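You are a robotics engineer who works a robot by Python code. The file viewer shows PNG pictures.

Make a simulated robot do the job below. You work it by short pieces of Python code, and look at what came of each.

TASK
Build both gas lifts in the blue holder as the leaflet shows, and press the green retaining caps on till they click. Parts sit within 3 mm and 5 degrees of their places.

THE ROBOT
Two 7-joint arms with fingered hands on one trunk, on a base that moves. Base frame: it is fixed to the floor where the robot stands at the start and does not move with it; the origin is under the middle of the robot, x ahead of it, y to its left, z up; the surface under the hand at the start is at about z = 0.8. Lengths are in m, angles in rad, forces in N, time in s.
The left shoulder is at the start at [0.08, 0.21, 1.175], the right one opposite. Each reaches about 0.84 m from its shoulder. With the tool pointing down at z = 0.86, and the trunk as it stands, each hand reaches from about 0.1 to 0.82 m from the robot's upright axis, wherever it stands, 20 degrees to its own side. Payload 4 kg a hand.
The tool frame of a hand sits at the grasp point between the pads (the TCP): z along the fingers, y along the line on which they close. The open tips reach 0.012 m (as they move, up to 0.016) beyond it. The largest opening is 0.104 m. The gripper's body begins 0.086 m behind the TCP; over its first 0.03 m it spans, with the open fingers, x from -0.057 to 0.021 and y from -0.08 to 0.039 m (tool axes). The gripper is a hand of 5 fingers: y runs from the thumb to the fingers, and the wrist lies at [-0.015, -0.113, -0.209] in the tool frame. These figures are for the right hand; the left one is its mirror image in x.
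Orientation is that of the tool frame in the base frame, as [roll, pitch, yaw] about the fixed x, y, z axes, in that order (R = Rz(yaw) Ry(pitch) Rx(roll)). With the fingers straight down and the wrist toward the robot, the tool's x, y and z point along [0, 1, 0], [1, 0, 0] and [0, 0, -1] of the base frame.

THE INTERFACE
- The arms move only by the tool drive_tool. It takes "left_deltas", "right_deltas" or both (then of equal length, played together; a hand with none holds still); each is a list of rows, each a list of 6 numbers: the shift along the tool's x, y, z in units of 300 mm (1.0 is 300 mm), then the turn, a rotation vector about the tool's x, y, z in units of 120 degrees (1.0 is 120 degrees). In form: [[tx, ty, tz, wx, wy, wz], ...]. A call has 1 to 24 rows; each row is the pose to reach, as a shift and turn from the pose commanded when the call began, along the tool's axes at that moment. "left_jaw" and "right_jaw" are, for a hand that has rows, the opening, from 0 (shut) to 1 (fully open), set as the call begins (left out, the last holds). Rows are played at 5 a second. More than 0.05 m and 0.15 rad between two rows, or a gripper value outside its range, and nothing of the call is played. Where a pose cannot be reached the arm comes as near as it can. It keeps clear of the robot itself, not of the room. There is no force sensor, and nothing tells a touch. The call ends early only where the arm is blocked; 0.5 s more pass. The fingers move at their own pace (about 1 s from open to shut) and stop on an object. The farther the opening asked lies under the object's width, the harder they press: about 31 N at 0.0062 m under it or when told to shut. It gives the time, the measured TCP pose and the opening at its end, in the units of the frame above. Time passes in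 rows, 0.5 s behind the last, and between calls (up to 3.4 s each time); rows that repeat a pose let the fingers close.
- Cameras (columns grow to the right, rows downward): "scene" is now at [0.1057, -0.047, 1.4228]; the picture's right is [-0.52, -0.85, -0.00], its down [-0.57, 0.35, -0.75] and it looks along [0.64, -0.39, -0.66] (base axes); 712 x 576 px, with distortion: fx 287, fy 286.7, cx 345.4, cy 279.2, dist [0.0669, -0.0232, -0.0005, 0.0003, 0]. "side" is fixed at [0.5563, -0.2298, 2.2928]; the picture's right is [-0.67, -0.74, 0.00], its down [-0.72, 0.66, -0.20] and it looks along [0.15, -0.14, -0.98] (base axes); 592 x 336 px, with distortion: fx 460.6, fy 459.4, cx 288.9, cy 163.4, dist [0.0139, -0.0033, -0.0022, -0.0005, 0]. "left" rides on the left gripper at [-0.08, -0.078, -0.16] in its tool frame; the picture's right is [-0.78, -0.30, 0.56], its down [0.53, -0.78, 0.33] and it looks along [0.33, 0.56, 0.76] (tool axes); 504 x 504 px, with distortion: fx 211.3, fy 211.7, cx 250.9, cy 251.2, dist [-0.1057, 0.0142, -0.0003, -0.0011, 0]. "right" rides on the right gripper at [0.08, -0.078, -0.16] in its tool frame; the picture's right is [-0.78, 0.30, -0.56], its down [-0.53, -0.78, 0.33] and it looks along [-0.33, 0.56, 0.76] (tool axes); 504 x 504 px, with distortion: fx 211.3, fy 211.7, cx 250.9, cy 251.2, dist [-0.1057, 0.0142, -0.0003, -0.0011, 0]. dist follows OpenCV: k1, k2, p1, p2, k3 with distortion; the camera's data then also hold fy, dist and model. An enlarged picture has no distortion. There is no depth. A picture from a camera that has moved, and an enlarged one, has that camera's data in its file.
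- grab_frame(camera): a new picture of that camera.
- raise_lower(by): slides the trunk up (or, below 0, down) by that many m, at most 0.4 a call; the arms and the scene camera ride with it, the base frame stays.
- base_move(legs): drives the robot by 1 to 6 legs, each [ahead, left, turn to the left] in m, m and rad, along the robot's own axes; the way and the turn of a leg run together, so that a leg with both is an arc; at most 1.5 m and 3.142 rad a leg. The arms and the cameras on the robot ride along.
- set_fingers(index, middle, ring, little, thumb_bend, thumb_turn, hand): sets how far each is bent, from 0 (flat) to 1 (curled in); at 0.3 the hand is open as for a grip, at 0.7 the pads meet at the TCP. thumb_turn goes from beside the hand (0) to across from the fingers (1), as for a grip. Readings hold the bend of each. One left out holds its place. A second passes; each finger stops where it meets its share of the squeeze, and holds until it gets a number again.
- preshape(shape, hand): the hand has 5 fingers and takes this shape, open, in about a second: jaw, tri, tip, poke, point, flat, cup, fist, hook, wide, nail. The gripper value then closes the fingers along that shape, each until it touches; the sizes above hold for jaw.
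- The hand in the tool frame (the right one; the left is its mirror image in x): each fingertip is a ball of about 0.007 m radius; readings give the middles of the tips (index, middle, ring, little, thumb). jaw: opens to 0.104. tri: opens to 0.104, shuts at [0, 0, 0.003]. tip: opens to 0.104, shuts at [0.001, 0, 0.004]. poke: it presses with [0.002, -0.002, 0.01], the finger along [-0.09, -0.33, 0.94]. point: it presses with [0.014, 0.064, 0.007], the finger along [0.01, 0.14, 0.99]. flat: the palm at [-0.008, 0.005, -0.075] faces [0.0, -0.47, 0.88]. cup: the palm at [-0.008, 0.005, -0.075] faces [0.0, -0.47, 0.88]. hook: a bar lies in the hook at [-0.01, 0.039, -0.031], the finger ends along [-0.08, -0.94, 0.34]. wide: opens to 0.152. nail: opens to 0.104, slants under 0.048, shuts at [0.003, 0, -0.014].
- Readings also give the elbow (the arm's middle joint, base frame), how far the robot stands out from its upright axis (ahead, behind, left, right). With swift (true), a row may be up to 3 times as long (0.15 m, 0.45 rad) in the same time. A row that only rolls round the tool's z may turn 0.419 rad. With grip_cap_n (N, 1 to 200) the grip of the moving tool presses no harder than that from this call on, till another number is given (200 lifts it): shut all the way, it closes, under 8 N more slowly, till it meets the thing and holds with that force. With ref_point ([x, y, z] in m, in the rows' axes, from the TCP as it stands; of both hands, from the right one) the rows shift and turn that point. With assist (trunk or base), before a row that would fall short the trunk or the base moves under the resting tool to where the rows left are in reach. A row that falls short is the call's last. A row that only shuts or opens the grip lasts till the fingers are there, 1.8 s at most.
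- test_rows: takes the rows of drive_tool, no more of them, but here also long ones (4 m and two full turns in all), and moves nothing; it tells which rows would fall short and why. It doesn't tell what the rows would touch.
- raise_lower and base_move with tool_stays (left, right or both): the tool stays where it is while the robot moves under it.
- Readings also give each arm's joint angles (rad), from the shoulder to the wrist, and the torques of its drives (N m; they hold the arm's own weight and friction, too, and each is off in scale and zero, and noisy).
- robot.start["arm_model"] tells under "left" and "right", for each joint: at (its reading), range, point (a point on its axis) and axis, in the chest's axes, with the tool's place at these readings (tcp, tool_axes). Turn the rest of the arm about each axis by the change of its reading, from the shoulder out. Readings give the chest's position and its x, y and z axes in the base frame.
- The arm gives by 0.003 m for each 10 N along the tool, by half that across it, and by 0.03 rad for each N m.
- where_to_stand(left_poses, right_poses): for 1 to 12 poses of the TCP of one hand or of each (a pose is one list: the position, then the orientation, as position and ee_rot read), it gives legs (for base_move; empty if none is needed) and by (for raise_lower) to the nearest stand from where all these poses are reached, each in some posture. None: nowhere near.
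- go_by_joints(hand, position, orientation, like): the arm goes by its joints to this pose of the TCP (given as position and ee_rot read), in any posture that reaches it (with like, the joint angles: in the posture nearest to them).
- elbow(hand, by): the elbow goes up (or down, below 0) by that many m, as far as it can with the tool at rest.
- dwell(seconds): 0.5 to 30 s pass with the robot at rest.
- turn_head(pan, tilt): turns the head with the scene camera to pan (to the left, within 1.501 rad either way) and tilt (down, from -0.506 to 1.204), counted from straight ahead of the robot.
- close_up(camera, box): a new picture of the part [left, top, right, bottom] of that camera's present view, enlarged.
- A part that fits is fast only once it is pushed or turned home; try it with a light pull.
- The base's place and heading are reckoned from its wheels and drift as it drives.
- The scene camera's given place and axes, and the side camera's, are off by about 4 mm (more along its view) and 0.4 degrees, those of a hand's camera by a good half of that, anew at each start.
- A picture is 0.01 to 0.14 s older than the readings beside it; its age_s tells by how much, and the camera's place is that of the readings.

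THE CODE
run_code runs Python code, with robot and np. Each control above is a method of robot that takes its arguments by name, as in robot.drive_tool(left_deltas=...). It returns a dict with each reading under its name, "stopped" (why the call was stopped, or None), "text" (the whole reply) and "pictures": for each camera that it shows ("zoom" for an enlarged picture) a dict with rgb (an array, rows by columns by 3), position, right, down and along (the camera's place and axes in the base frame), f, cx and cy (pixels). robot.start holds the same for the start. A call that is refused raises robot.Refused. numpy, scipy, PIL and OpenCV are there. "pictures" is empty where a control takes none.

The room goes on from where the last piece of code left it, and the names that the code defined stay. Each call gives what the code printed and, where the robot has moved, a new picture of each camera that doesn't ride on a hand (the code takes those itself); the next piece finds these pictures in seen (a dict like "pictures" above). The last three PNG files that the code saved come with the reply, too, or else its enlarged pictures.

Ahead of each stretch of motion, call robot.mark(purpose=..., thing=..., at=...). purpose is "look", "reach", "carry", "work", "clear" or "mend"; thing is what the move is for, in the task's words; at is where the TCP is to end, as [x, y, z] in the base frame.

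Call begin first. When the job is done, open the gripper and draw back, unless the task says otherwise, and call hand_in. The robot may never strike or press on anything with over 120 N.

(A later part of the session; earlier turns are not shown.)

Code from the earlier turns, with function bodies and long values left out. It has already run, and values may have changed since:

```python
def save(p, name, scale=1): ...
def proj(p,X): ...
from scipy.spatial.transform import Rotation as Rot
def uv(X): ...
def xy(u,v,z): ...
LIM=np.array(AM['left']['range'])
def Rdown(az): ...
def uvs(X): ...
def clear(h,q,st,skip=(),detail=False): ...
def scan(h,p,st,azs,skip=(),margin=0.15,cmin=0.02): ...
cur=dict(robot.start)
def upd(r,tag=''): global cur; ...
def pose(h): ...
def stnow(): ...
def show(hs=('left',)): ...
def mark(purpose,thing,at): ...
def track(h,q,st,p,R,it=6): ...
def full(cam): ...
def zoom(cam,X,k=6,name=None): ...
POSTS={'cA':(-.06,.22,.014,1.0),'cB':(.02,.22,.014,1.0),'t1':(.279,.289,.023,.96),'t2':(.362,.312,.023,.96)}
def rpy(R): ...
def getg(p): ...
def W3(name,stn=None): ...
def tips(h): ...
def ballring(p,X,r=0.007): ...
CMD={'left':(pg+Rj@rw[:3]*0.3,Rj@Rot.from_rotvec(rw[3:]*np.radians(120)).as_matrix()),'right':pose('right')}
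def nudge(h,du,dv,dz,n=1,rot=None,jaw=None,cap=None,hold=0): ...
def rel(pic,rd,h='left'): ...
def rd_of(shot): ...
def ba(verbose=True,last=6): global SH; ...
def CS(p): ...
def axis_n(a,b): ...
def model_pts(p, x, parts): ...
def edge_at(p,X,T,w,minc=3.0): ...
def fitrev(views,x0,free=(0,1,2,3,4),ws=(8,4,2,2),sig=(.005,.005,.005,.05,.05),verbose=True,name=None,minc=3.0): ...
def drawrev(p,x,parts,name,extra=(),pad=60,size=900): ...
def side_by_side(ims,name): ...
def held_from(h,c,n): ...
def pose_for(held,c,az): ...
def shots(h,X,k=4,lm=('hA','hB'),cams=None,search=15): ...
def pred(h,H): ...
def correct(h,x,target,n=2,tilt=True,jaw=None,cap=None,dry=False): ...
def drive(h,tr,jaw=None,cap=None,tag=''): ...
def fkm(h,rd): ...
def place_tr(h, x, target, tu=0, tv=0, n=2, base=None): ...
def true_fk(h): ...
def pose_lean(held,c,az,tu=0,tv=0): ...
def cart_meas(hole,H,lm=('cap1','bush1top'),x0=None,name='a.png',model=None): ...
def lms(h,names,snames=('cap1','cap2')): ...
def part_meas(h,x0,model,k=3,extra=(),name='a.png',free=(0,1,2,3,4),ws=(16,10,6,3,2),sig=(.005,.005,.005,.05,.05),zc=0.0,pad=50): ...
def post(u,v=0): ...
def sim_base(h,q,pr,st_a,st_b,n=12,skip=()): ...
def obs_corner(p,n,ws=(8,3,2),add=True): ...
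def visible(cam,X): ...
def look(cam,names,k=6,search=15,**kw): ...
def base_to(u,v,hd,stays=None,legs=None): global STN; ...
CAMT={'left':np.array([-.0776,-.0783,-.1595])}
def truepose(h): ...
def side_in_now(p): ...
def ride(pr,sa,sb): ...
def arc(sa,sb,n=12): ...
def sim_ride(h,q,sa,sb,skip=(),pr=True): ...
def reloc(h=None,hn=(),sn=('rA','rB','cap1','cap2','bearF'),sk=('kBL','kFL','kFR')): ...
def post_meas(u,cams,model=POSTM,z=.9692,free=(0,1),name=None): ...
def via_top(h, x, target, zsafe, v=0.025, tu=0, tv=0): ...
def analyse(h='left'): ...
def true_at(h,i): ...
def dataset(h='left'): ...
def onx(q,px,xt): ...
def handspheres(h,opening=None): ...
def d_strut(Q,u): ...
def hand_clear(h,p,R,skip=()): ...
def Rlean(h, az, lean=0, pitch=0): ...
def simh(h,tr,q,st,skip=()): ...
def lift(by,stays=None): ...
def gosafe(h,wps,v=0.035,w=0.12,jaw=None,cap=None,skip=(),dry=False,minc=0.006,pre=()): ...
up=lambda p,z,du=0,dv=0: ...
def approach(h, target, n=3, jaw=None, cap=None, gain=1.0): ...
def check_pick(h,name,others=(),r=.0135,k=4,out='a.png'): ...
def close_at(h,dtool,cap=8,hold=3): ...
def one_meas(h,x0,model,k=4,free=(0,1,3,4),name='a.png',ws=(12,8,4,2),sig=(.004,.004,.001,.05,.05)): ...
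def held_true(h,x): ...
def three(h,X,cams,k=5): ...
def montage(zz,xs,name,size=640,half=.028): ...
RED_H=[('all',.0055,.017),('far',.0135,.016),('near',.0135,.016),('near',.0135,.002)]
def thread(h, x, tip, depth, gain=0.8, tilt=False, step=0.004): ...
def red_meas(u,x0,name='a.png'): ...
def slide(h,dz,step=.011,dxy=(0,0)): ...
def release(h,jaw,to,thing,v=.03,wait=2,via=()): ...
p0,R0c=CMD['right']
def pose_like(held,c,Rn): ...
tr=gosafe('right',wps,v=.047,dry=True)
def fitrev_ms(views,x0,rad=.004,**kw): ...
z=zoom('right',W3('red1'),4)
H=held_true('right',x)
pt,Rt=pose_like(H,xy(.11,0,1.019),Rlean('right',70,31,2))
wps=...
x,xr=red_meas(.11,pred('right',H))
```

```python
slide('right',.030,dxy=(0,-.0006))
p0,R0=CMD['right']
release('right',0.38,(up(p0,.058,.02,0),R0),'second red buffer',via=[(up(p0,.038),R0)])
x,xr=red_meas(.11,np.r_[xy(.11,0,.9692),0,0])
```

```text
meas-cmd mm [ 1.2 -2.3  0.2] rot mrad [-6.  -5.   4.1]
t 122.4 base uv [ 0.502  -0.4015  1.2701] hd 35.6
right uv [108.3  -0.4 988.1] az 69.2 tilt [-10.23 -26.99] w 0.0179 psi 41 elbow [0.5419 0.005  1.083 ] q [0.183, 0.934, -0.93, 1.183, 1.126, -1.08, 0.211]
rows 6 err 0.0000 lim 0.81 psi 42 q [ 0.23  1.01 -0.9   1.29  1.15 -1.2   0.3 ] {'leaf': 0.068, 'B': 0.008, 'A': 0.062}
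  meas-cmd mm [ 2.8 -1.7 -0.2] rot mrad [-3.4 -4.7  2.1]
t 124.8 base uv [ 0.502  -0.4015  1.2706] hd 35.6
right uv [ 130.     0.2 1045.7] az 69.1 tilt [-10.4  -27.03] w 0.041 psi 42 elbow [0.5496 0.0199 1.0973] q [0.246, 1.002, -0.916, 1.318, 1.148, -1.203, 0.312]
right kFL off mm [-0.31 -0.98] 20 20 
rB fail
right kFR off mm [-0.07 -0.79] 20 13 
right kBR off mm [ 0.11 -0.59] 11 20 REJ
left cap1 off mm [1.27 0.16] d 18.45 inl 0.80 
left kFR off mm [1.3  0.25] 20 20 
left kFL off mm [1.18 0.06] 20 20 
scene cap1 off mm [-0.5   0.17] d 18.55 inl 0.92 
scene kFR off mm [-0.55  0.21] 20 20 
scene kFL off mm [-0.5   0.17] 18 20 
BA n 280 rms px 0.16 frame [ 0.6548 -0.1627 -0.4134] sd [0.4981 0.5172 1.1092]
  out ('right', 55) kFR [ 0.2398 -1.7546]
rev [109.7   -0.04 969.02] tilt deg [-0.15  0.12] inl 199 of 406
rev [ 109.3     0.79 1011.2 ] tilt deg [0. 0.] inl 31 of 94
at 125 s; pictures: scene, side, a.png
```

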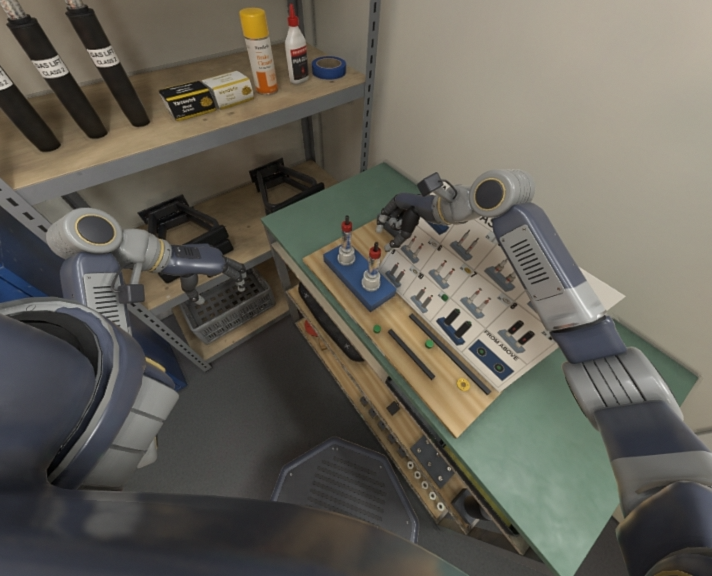

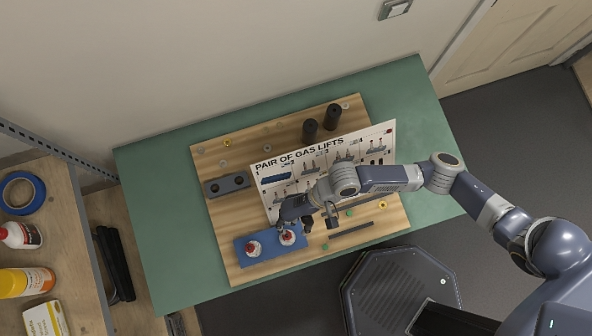

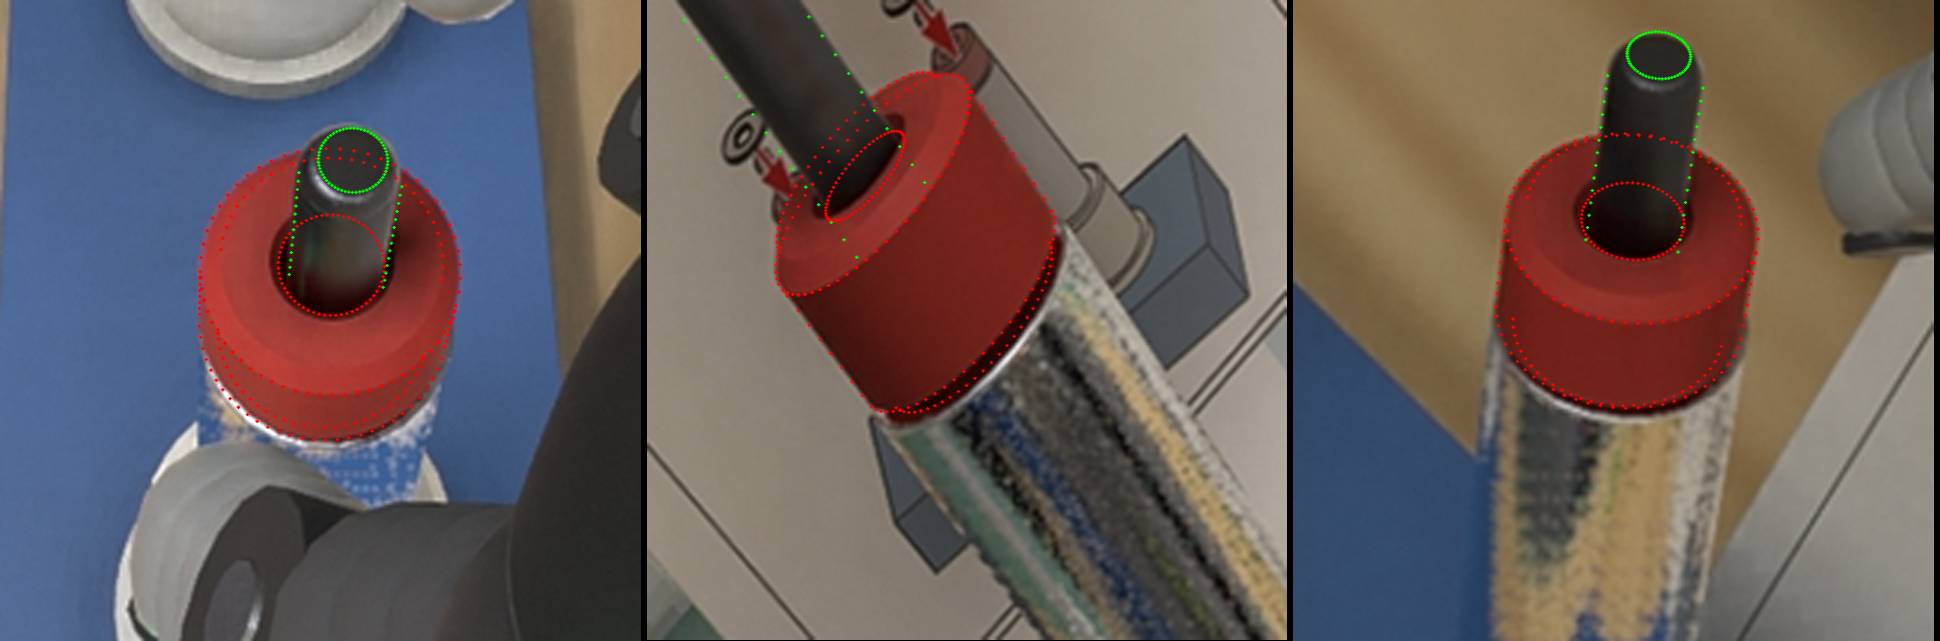

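```python
POSTS['A']=(0,0,.005,1.012)
st=stnow();W4=W3('w4');print(uv(W4))
for az in(30,40,45,50,55,60,70):
    print(az,{k:round(d*1000) for k,d in hand_clear('right',up(W4,.004),Rdown(az)).items() if d<.06},scan('right',up(W4,.004),st,[az]))
for az in(50,60,70,80,90):
    for u in(0,.11):
        print('place',az,u,{k:round(d*1000) for k,d in hand_clear('right',xy(u,0,.995),Rdown(az),('A','B')).items() if d<.08},scan('right',xy(u,0,.995),st,[az],('A','B')))
R45=Rdown(45)
wps=[(xy(.38,-.02,1.05),Rlean('right',60,15)),(xy(.585,.09,1.0),Rdown(45)),(xy(.575,.27,.92),R45),(up(W4,.04),R45)]
tr=gosafe('right',wps,v=.045,dry=True)
print(cur['right_fingertips'])
```

```text
[0.4331 0.3598 0.8151]
30 {'leaf': 24, 'wall': 53, 'strut': 33, 'board': 29, 't2': 37} 
40 {'leaf': 38, 'wall': 51, 'strut': 31, 'board': 29, 't2': 33} 
45 {'leaf': 46, 'wall': 49, 'strut': 33, 'board': 29, 't2': 31}  45:[70,100]
50 {'leaf': 51, 'wall': 48, 'strut': 38, 'board': 29, 't2': 30}  50:[40,130]
55 {'leaf': 52, 'wall': 46, 'strut': 45, 'board': 29, 't2': 28}  55:[30,130]
60 {'leaf': 54, 'wall': 45, 'strut': 53, 'board': 29, 't2': 26}  60:[30,130]
70 {'wall': 44, 'board': 29, 't2': 24} 
place 50 0 {}  50:[-10,130]
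place 50 0.11 {}  50:[0,130]
place 60 0 {}  60:[-20,130]
place 60 0.11 {}  60:[0,130]
place 70 0 {}  70:[-20,130]
place 70 0.11 {}  70:[0,130]
place 80 0 {}  80:[-30,130]
place 80 0.11 {}  80:[-10,130]
place 90 0 {}  90:[-30,130]
place 90 0.11 {}  90:[-10,130]
rows 22 err 0.0000 lim 0.03 psi 47 q [ 0.71  0.98 -0.96  0.66  1.04 -0.83 -0.47] {'leaf': 0.004, 'wall': 0.049, 't2': 0.031, 'B': 0.029}
      hand {'leaf': 4, 't2': 31, 'B': 29}
[[0.0, 0.0274, 0.0047], [-0.0087, -0.0035, -0.0471], [-0.0243, -0.0063, -0.0555], [-0.0364, -0.0086, -0.0616], [0.0013, -0.0285, 0.003]]
at 125 s; pictures: none, as the robot has not moved
```

```python
R55=Rdown(55)
for wps in [
 [(xy(.38,-.02,1.04),Rlean('right',60,15)),(xy(.59,.08,.98),Rdown(45)),(xy(.59,.27,.91),Rdown(50)),(up(W4,.04,.02,0),R55)],
 [(xy(.38,-.02,1.04),Rlean('right',55,15)),(xy(.59,.06,.98),Rdown(35)),(xy(.60,.27,.91),Rdown(45)),(xy(.51,.35,.875),R55),(up(W4,.035),R55)],
 [(xy(.38,-.02,1.04),Rlean('right',55,15)),(xy(.58,.06,.99),Rdown(35)),(xy(.585,.26,.92),Rdown(45)),(xy(.52,.345,.88),R55),(up(W4,.035),R55)],
 ]:
    tr=gosafe('right',wps,v=.047,dry=True)
    q=np.array(cur['right_joint angles']);s=''
    for p,R in tr:
        q,e=track('right',q,st,p,R);m=np.minimum(q-LIM[:,0],LIM[:,1]-q);s+=' %d:%.2f/%d'%(m.argmin(),m.min(),hand_clear('right',p,R)['leaf']*1000)
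    print(s)
```

```text
rows 21 err 0.0000 lim 0.06 psi 42 q [ 0.71  1.   -0.83  0.56  1.14 -0.92 -0.83] {'leaf': 0.021, 'wall': 0.046, 't2': 0.043, 'B': 0.029, 'body': 0.052}
      hand {'leaf': 21, 'B': 29}
 5:0.77/105 5:0.70/119 5:0.62/130 5:0.53/136 3:0.44/137 3:0.35/130 3:0.30/115 3:0.28/99 0:0.26/83 0:0.07/66 0:0.10/68 0:0.06/73 0:0.16/71 0:0.28/78 0:0.41/88 0:0.55/94 0:0.70/63 0:0.85/34 3:0.73/20 3:0.58/29 3:0.53/34
rows 22 err 0.0000 lim 0.08 psi 40 q [ 0.64  1.   -0.8   0.51  1.12 -0.9  -0.82] {'leaf': 0.023, 'wall': 0.042, 't2': 0.028, 'B': 0.029, 'body': 0.004}
      hand {'leaf': 28, 't2': 28, 'B': 29}
 5:0.77/105 5:0.70/118 5:0.62/127 5:0.53/134 3:0.42/135 3:0.32/130 3:0.25/119 3:0.21/105 0:0.15/89 0:0.11/76 0:0.12/80 0:0.08/85 0:0.14/83 0:0.25/89 0:0.38/95 0:0.51/99 0:0.66/70 0:0.82/44 3:0.71/28 3:0.54/32 3:0.44/39 3:0.48/36
rows 21 err 0.0000 lim 0.11 psi 40 q [ 0.64  1.   -0.79  0.51  1.12 -0.9  -0.82] {'leaf': 0.023, 'wall': 0.042, 't2': 0.028, 'B': 0.029, 'body': 0.019}
      hand {'leaf': 28, 't2': 28, 'B': 29}
 5:0.77/105 5:0.70/119 5:0.61/129 5:0.52/135 3:0.40/136 3:0.31/129 3:0.24/116 3:0.20/102 0:0.14/84 0:0.11/75 0:0.13/80 0:0.16/73 0:0.26/72 0:0.38/75 0:0.50/89 0:0.65/64 0:0.81/38 3:0.72/27 3:0.53/32 3:0.43/39 3:0.48/36
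at 125 s; pictures: none, as the robot has not moved
```

```python
print(LIM)
for wps in [
 [(xy(.38,.0,1.04),Rlean('right',55,15)),(xy(.565,.085,.99),Rdown(38)),(xy(.59,.27,.915),Rdown(48)),(xy(.50,.355,.87),R55),(up(W4,.035),R55)],
 [(xy(.38,.0,1.04),Rlean('right',55,15)),(xy(.57,.085,.99),Rdown(42)),(xy(.59,.28,.915),Rdown(50)),(up(W4,.035),R55)],
 ]:
    tr=gosafe('right',wps,v=.047,dry=True)
    q=np.array(cur['right_joint angles']);s=''
    for p,R in tr:
        q,e=track('right',q,st,p,R);m=np.minimum(q-LIM[:,0],LIM[:,1]-q);s+=' %d:%.2f/%d/%d'%(m.argmin(),m.min(),hand_clear('right',p,R)['leaf']*1000,clear('right',q,st,(),True)['body']*1000)
    print(s)
```

```text
[[-1.8675  1.8675]
 [-1.1519  2.1642]
 [-2.5656  2.5656]
 [ 0.0349  2.5656]
 [-2.8623  2.8623]
 [-2.0071  2.0071]
 [-3.002   3.002 ]]
rows 21 err 0.0000 lim 0.13 psi 42 q [ 0.65  1.01 -0.83  0.51  1.15 -0.89 -0.81] {'leaf': 0.024, 'wall': 0.042, 't2': 0.028, 'B': 0.029, 'body': 0.058}
      hand {'leaf': 28, 't2': 28, 'B': 29}
 5:0.77/103/161 5:0.70/113/162 5:0.62/120/160 5:0.54/123/157 5:0.46/122/152 3:0.38/113/146 3:0.33/99/139 3:0.29/84/128 3:0.28/66/112 0:0.13/50/93 0:0.15/54/57 0:0.18/57/77 0:0.27/69/105 0:0.38/79/131 0:0.51/98/153 0:0.65/68/171 0:0.81/41/184 3:0.72/27/192 3:0.52/34/194 3:0.44/39/192 3:0.48/36/187
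rows 21 err 0.0000 lim 0.14 psi 41 q [ 0.65  1.01 -0.81  0.51  1.13 -0.89 -0.82] {'leaf': 0.024, 'wall': 0.046, 't2': 0.028, 'B': 0.029, 'body': 0.064}
      hand {'leaf': 24, 't2': 28, 'B': 29}
 5:0.77/103/161 5:0.70/113/161 5:0.62/120/160 5:0.53/123/157 5:0.46/122/152 3:0.38/113/146 3:0.33/99/140 3:0.30/83/129 3:0.30/67/115 0:0.14/51/99 0:0.17/57/64 0:0.19/59/82 0:0.28/68/109 0:0.39/78/133 0:0.52/99/155 0:0.65/76/171 0:0.80/47/182 3:0.79/23/187 3:0.63/24/190 3:0.49/35/190 3:0.48/36/186
at 125 s; pictures: none, as the robot has not moved
```

```python
mark('reach','first grey washer',up(W4,.035))
upd(robot.preshape(shape='nail',hand='right'));print(cur['right_fingertips'])
wps=[(xy(.38,.0,1.04),Rlean('right',55,15)),(xy(.565,.085,.99),Rdown(38)),(xy(.59,.27,.915),Rdown(48)),(xy(.50,.355,.87),R55),(up(W4,.035),R55)]
gosafe('right',wps,v=.045,jaw=.038/.104)
print(cur['right_fingertips'])
z=full('right');save(z,'b.png')
d=check_pick('right','w4',('t2',),k=3)
```

```text
[[0.0002, 0.0586, 0.0017], [-0.0087, -0.0035, -0.0471], [-0.0243, -0.0063, -0.0555], [-0.0364, -0.0086, -0.0616], [-0.0002, -0.059, 0.0021]]
rows 22 err 0.0000 lim 0.05 psi 44 q [ 0.66  1.01 -0.87  0.51  1.18 -0.88 -0.81] {'leaf': 0.024, 'wall': 0.042, 't2': 0.028, 'B': 0.028, 'body': 0.069}
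      hand {'leaf': 28, 't2': 28, 'B': 28}
  meas-cmd mm [-1.2 -1.5 -0.8] rot mrad [-2.  -0.5 -5.3]
t 131.3 base uv [ 0.502  -0.4016  1.2693] hd 35.6
right uv [431.9 358.3 849.3] az 54.7 tilt [0.09 0.07] w 0.0377 psi 38 elbow [0.6437 0.0241 1.0919] q [0.641, 0.988, -0.761, 0.534, 1.084, -0.904, -0.815]
[[0.0022, 0.0258, -0.0144], [-0.0087, -0.0035, -0.0471], [-0.0243, -0.0063, -0.0555], [-0.0364, -0.0086, -0.0616], [0.0012, -0.0265, -0.0155]]
right w4 off mm [-0.29 -0.22] d 11.28 inl 0.91 
right t2 off mm [ 0.23 -0.22] d 11.06 inl 1.00 
BA n 282 rms px 0.16 frame [ 0.6548 -0.1627 -0.4133] sd [0.4974 0.5128 1.0981]
('right', 59) true-given (tool axes) [-1.4  2.6  0.1] true cam in read tool [  78.8  -75.6 -158.7] rot [-0.1  0.4 -0.3]
  out ('right', 55) kFR [ 0.246  -1.7603]
true [431.6 359.9 849.2] part in tool [-0.6 -1.4 34.2] tips [0.0022, 0.0258, -0.0144] [0.0012, -0.0265, -0.0155]
at 131 s; pictures: scene, side, b.png, a.png
```

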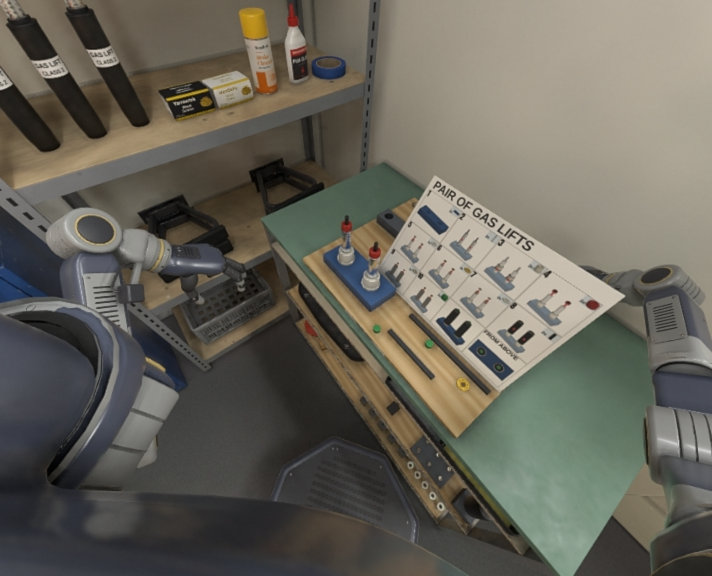

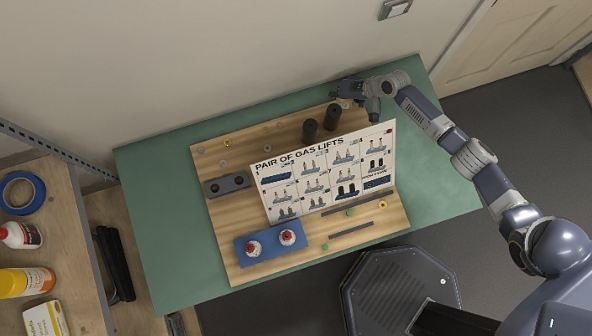

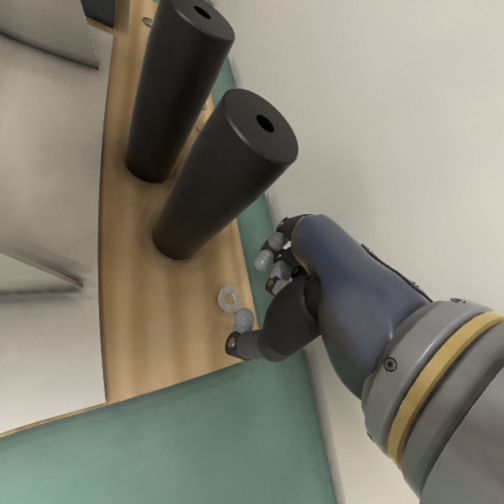

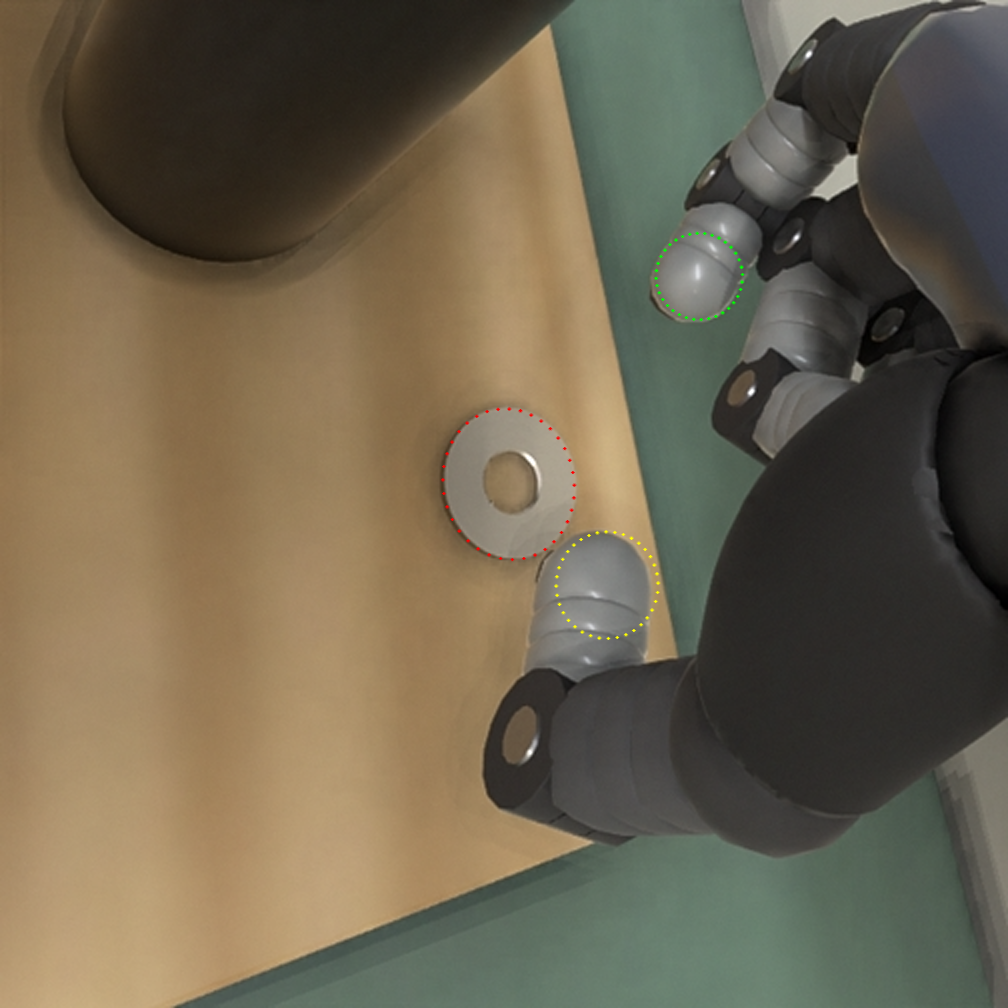

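```python
def tipmid(h):
    t=np.array(cur[h+'_fingertips']);return (t[0]+t[4])/2
ZB=.8142
p,R=truepose('right');tm=tipmid('right');print(tm)
tgt=np.r_[W3('w4')[:2],ZB+.0115]-R@tm;print(uv(tgt))
mark('reach','first grey washer',tgt-[0,0,.0075])
approach('right',tgt,n=4,gain=.8)
d=check_pick('right','w4',('t2',),k=4)
```

```text
[ 0.0017 -0.0003 -0.0149]
[0.4338 0.3614 0.8108]
  shift [  2.2   1.5 -38.4]
  meas-cmd mm [ 0.  -1.8 -1.6] rot mrad [-2.  -0.5 -5.3]
t 132.6 base uv [ 0.502  -0.4016  1.2692] hd 35.6
right uv [435.  359.1 810.1] az 54.7 tilt [0.09 0.07] w 0.0377 psi 37 elbow [0.6269 0.0274 1.0937] q [0.576, 0.991, -0.703, 0.354, 1.147, -0.82, -0.967]
right w4 off mm [ 1.55 -0.03] d 10.98 inl 0.93 
right t2 off mm [-4.73  4.37] d 11.90 inl 1.00 
BA n 284 rms px 0.16 frame [ 0.6548 -0.1628 -0.4135] sd [0.4963 0.5096 1.0901]
('right', 60) true-given (tool axes) [-0.7  4.3  1.1] true cam in read tool [  79.6  -76.2 -159.6] rot [ 0.2  0.4 -0.5]
  out ('right', 55) kFR [ 0.2513 -1.7567]
true [434.6 359.9 810.8] part in tool [ 1.   1.1 -4.2] tips [0.0022, 0.0258, -0.0144] [0.0012, -0.0265, -0.0155]
at 133 s; pictures: scene, side, a.png
```

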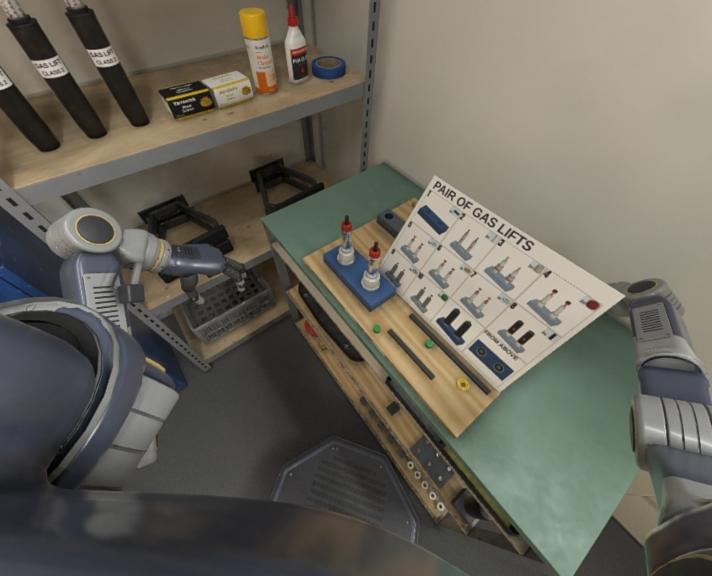

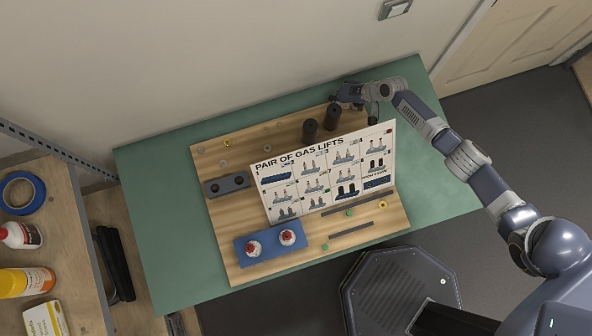

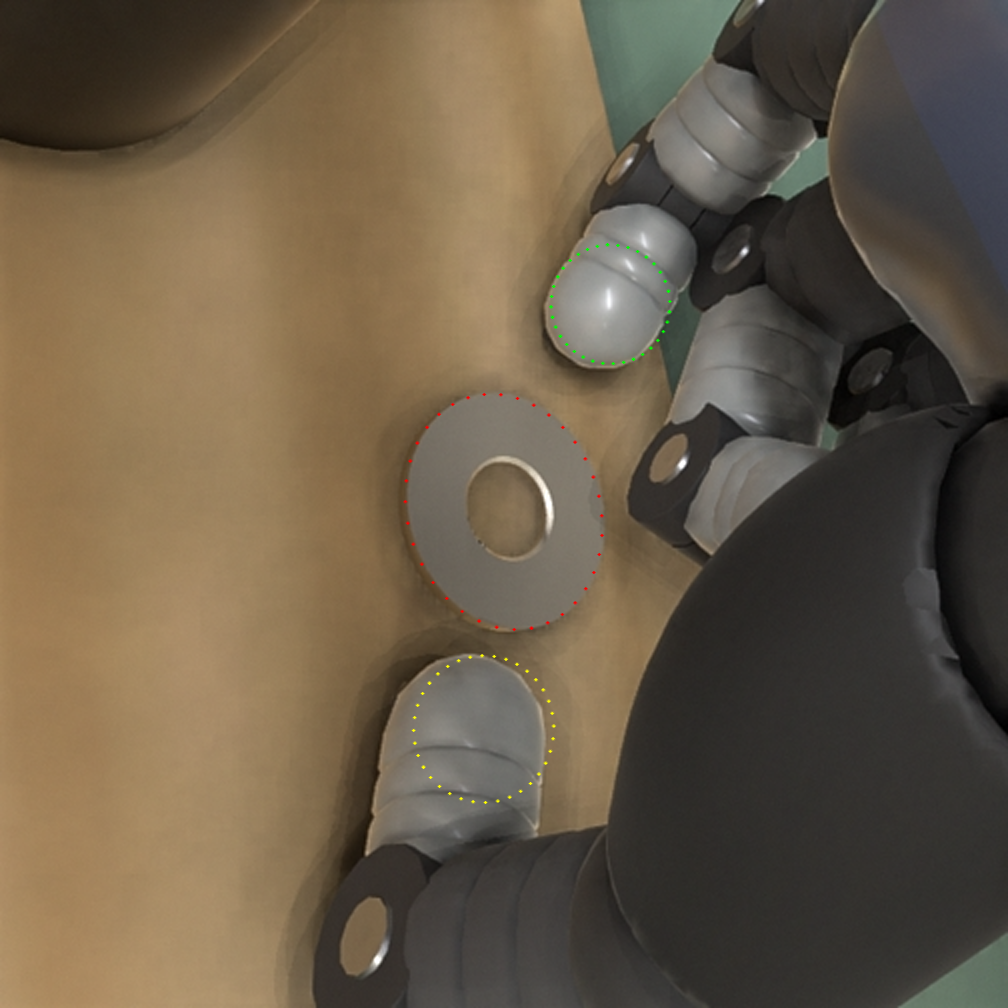

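```python
p,R=CMD['right'];q=p+R@np.array([-.0005,.0008,0])
drive('right',[(q-[0,0,.004],R),(q-[0,0,.007],R)]);show(('right',));print(cur['right_fingertips'][0],cur['right_fingertips'][4])
drive('right',[CMD['right']]*4,jaw=0,cap=5);show(('right',));print(cur['right_fingertips'][0],cur['right_fingertips'][4])
z=zoom('right',W3('w4'),4,'b.png')
```

```text
meas-cmd mm [ 0.4 -0.8  3. ] rot mrad [ 0.5 -2.7 -2.3]
t 133.3 base uv [ 0.502  -0.4015  1.2707] hd 35.6
right uv [434.8 361.1 807.7] az 54.9 tilt [-0.09  0.13] w 0.0383 psi 36 elbow [0.6215 0.0267 1.0968] q [0.557, 1.005, -0.686, 0.302, 1.166, -0.805, -1.007]
[0.0018, 0.0256, -0.0151] [0.0009, -0.0271, -0.0154]
  meas-cmd mm [-1.   0.7  3.2] rot mrad [ 1.5 -4.4 -2.3]
t 134.6 base uv [ 0.502  -0.4015  1.2704] hd 35.6
right uv [433.4 362.5 807.9] az 54.9 tilt [-0.18  0.2 ] w 0.0204 psi 36 elbow [0.6227 0.0297 1.0974] q [0.555, 1.007, -0.686, 0.304, 1.168, -0.803, -1.007]
[0.0031, 0.0168, -0.0144] [0.002, -0.0194, -0.0144]
at 135 s; pictures: scene, side, b.png
```

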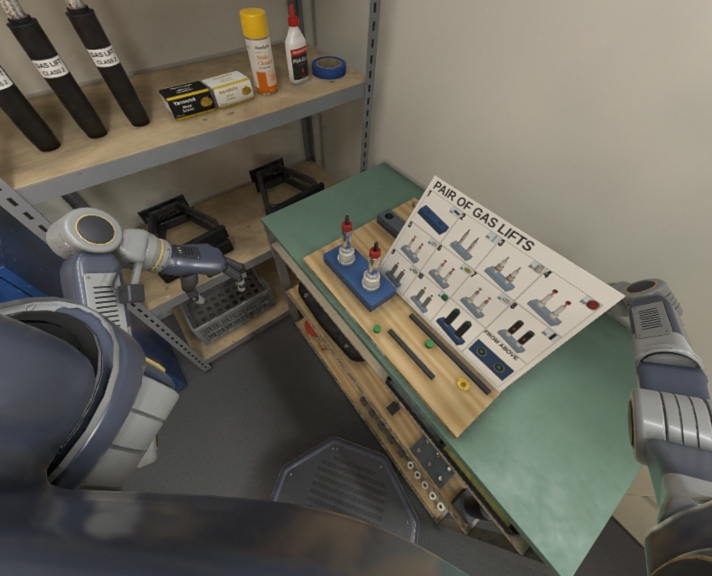

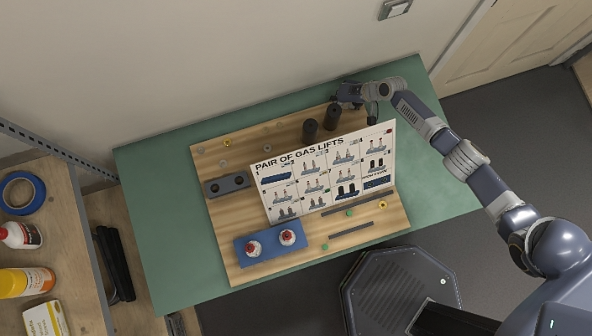

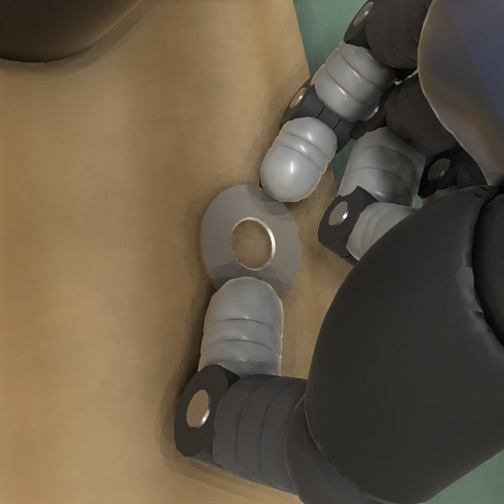

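```python
p,R=CMD['right']
mark('carry','first grey washer',xy(.11,0,1.01))
drive('right',[(p+[0,0,k],R) for k in(.006,.013,.021,.029,.037)]);show(('right',));print(cur['right_fingertips'][0],cur['right_fingertips'][4])
p,R=pose('right');z=zoom('right',p+R@[0.002,0,-.009],5);getg(z)
WASH=[('all',.0135,.0016),('all',.0057,.0016)]
x0=np.r_[p+R@[0.002,-.001,-.008],0,0]
x=fitrev_ms([(CS(z),WASH)],x0,ws=(12,8,4,2),sig=(.004,.004,.002,.1,.1));drawrev(CS(z),x,WASH,'a.png',pad=120)
print(R.T@(x[:3]-p)*1000)
```

```text
meas-cmd mm [ 1.3 -2.1  0.6] rot mrad [-2.3 -2.1 -4.3]
t 136.0 base uv [ 0.502  -0.4015  1.2706] hd 35.6
right uv [435.7 359.7 842.3] az 54.8 tilt [0.07 0.16] w 0.0197 psi 37 elbow [0.6428 0.0285 1.093 ] q [0.628, 0.988, -0.728, 0.496, 1.08, -0.895, -0.853]
[0.0031, 0.0168, -0.0144] [0.0029, -0.0187, -0.015]
rev [433.88 357.15 849.52] tilt deg [-2.61 -1.34] inl 51 of 120
[ 3.1317  0.0322 -7.2334]
at 136 s; pictures: scene, side, a.png
```

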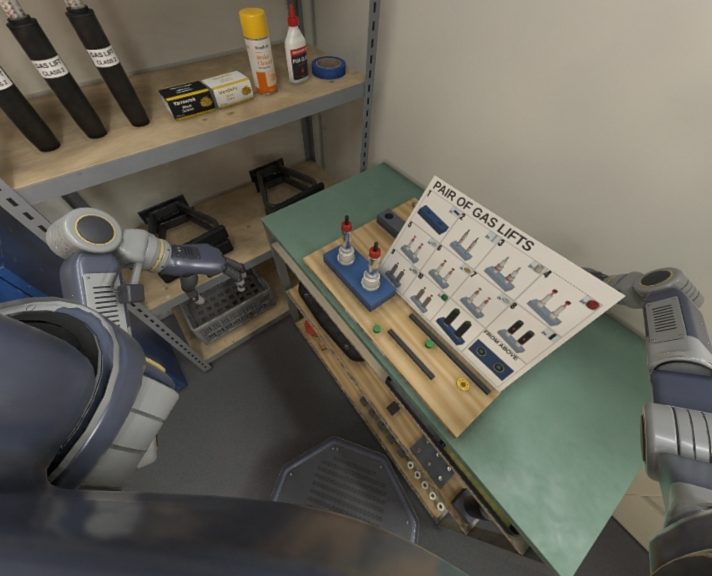

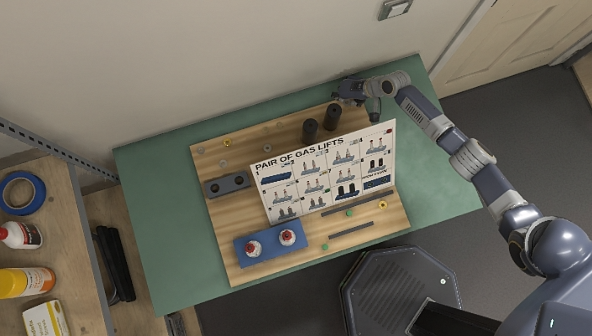

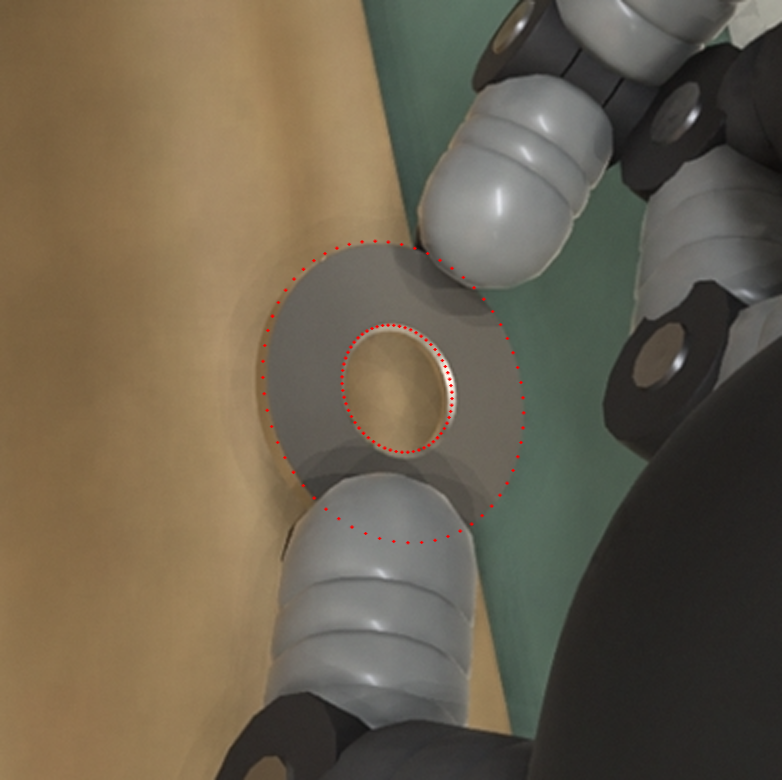

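```python
H=(np.array([.003,-.0005,-.0075]),np.array([0,0,-1.]))
R70=Rdown(70);pe,Re=pose_lean(H,xy(.1095,.0003,1.0205),70)
wps=[(xy(.50,.355,.872),R55),(xy(.59,.27,.915),Rdown(48)),(xy(.565,.085,.99),Rdown(42)),(xy(.38,.0,1.035),Rdown(55)),(up(pe,.012,.045,0),R70),(pe,Re)]
tr=gosafe('right',wps,v=.042,dry=True,skip=('B',));print(len(tr))
```

```text
rows 23 err 0.0000 lim 0.20 psi 45 q [ 0.02  1.03 -0.96  1.31  0.61 -1.32  0.37] {'leaf': 0.03, 'wall': 0.043, 'table': 0.079, 't2': 0.048, 'A': 0.063, 'body': 0.061}
      hand {'leaf': 30}
23
at 136 s; pictures: none, as the robot has not moved
```

```python
drive('right',tr);show(('right',));print(cur['right_fingertips'][0],cur['right_fingertips'][4])
def wash_meas(h,u,x0,cams,model,lm,rodlen=.022,name='a.png',k=4,ztip=1.0112,half=.028,rodcams=None):
    for c_,n_ in lm.items():look(c_,n_,search=8)
    ba(False,last=0)
    zz=three(h,x0[:3],cams,k)
    x=fitrev_ms([(CS(z_),model) for z_ in zz],x0,ws=(12,8,4,2,2),sig=(.005,.005,.004,.1,.1))
    RT=[('sil',.005,-rodlen,-.004,14),('all',.0033,0)]
    xr=fitrev([(CS(z_),RT) for z_ in zz if rodcams is None or z_['cam'] in rodcams],np.r_[xy(u,0,ztip),0,0],free=(0,1),ws=(8,5,3,2))
    montage(zz,[(x,model),(xr,RT)],name,half=half);return x,xr,zz
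LMR={'right':['kFL','kFR','kBR','cap1'],'left':['cap1','kFR','kFL'],'scene':['cap1','kFR','kFL']}
x,xr,zz=wash_meas('right',.11,pred('right',H),('right','left','scene'),WASH,LMR)
```

```text
meas-cmd mm [ 0.5 -1.7  0.2] rot mrad [1.1 1.7 3. ]
t 141.7 base uv [ 0.502  -0.4015  1.2705] hd 35.6
right uv [ 110.5    1.6 1013.2] az 70.2 tilt [-0.02 -0.12] w 0.0196 psi 45 elbow [0.5003 0.0033 1.1069] q [0.031, 1.019, -0.962, 1.342, 0.609, -1.328, 0.37]
[0.0031, 0.0168, -0.0144] [0.0019, -0.0188, -0.0147]
right kFL off mm [ 0.27 -0.4 ] 16 20 
right kFR off mm [ 0.59 -0.63] 20 20 
right kBR off mm [0.92 0.74] 12 20 
right cap1 off mm [ 0.79 -0.62] d 18.15 inl 0.72 
left cap1 off mm [1.23 0.18] d 18.44 inl 0.79 
left kFR off mm [1.24 0.28] 20 20 
left kFL off mm [ 1.09 -0.02] 20 20 
scene cap1 off mm [-0.43  0.15] d 18.53 inl 0.92 
scene kFR off mm [-0.39  0.21] 20 20 
scene kFL off mm [-0.45  0.13] 18 20 
BA n 294 rms px 0.19 frame [ 0.6548 -0.1627 -0.4134] sd [0.4909 0.5024 1.0773]
  out ('right', 55) kFR [ 0.0429 -1.8868]
  out ('right', 64) kBR [-2.5773 -0.6504]
rev [ 110.99   -2.25 1018.95] tilt deg [-1.12 -0.78] inl 158 of 360
rev [ 109.72    0.5  1011.2 ] tilt deg [0. 0.] inl 126 of 264
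at 142 s; pictures: scene, side, a.png
```

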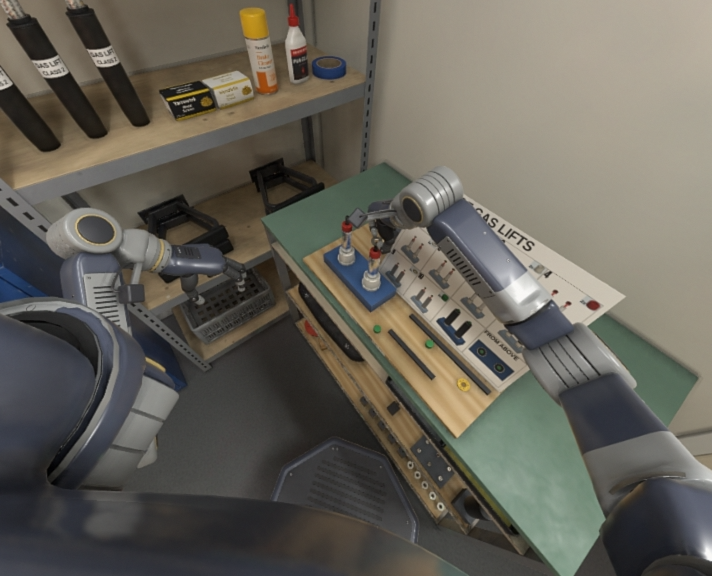

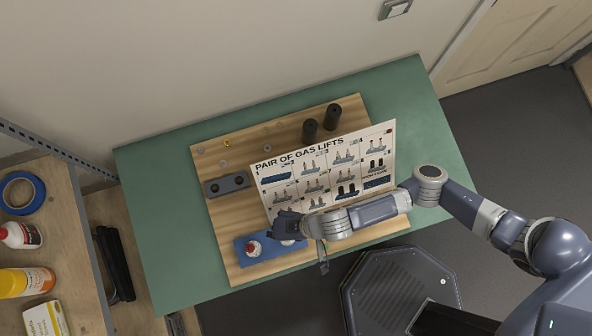

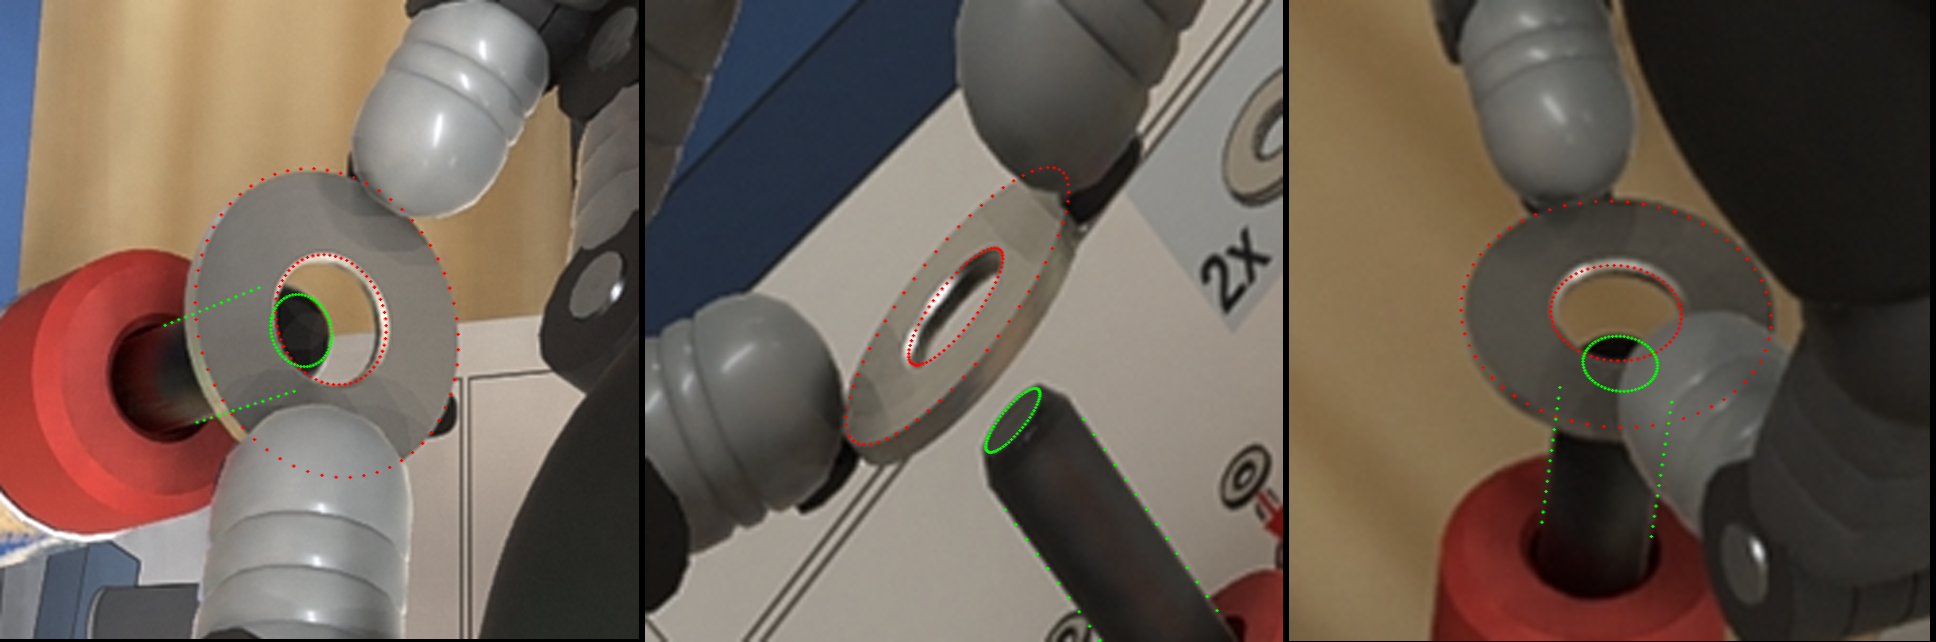

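```python
WASH=[('all',.0135,.0025),('all',.0057,.0025),('near',.0135,0)]
x[2]-=.0009
H=held_from('right',x[:3],axis_n(*x[3:]))
thread('right',x,xr[:3],.006)
x,xr,zz=wash_meas('right',.11,pred('right',H),('right','left','scene'),WASH,{'right':['kFL','kFR','cap1'],'left':['cap1','kFR','kFL'],'scene':['cap1','kFR','kFL']})
```

```text
meas-cmd mm [ 0.8 -2.8 -0.3] rot mrad [-1.  -1.9  1. ]
t 142.8 base uv [ 0.5019 -0.4015  1.2705] hd 35.6
right uv [109.8   2.7 999.8] az 70.0 tilt [0.01 0.12] w 0.0196 psi 44 elbow [0.5023 0.0009 1.0948] q [0.031, 1.0, -0.969, 1.323, 0.597, -1.299, 0.361]
right kFL off mm [-0.91  0.07] 16 20 
right kFR off mm [-0.99  0.13] 20 20 
right cap1 off mm [-0.91  0.2 ] d 18.11 inl 0.72 
left cap1 off mm [1.16 0.25] d 18.44 inl 0.78 
left kFR off mm [1.16 0.34] 20 20 
left kFL off mm [1.02 0.09] 20 20 
scene cap1 off mm [-0.46  0.12] d 18.54 inl 0.92 
scene kFR off mm [-0.44  0.18] 20 20 
scene kFL off mm [-0.51  0.11] 18 20 
BA n 303 rms px 0.19 frame [ 0.6548 -0.1627 -0.4134] sd [0.4866 0.4969 1.067 ]
  out ('right', 55) kFR [ 0.0383 -1.9123]
  out ('right', 64) kBR [-2.5787 -0.6521]
rev [ 109.4     0.41 1005.23] tilt deg [-0.87 -0.69] inl 185 of 450
rev [ 109.63    0.36 1011.2 ] tilt deg [0. 0.] inl 133 of 264
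at 143 s; pictures: scene, side, a.png
```

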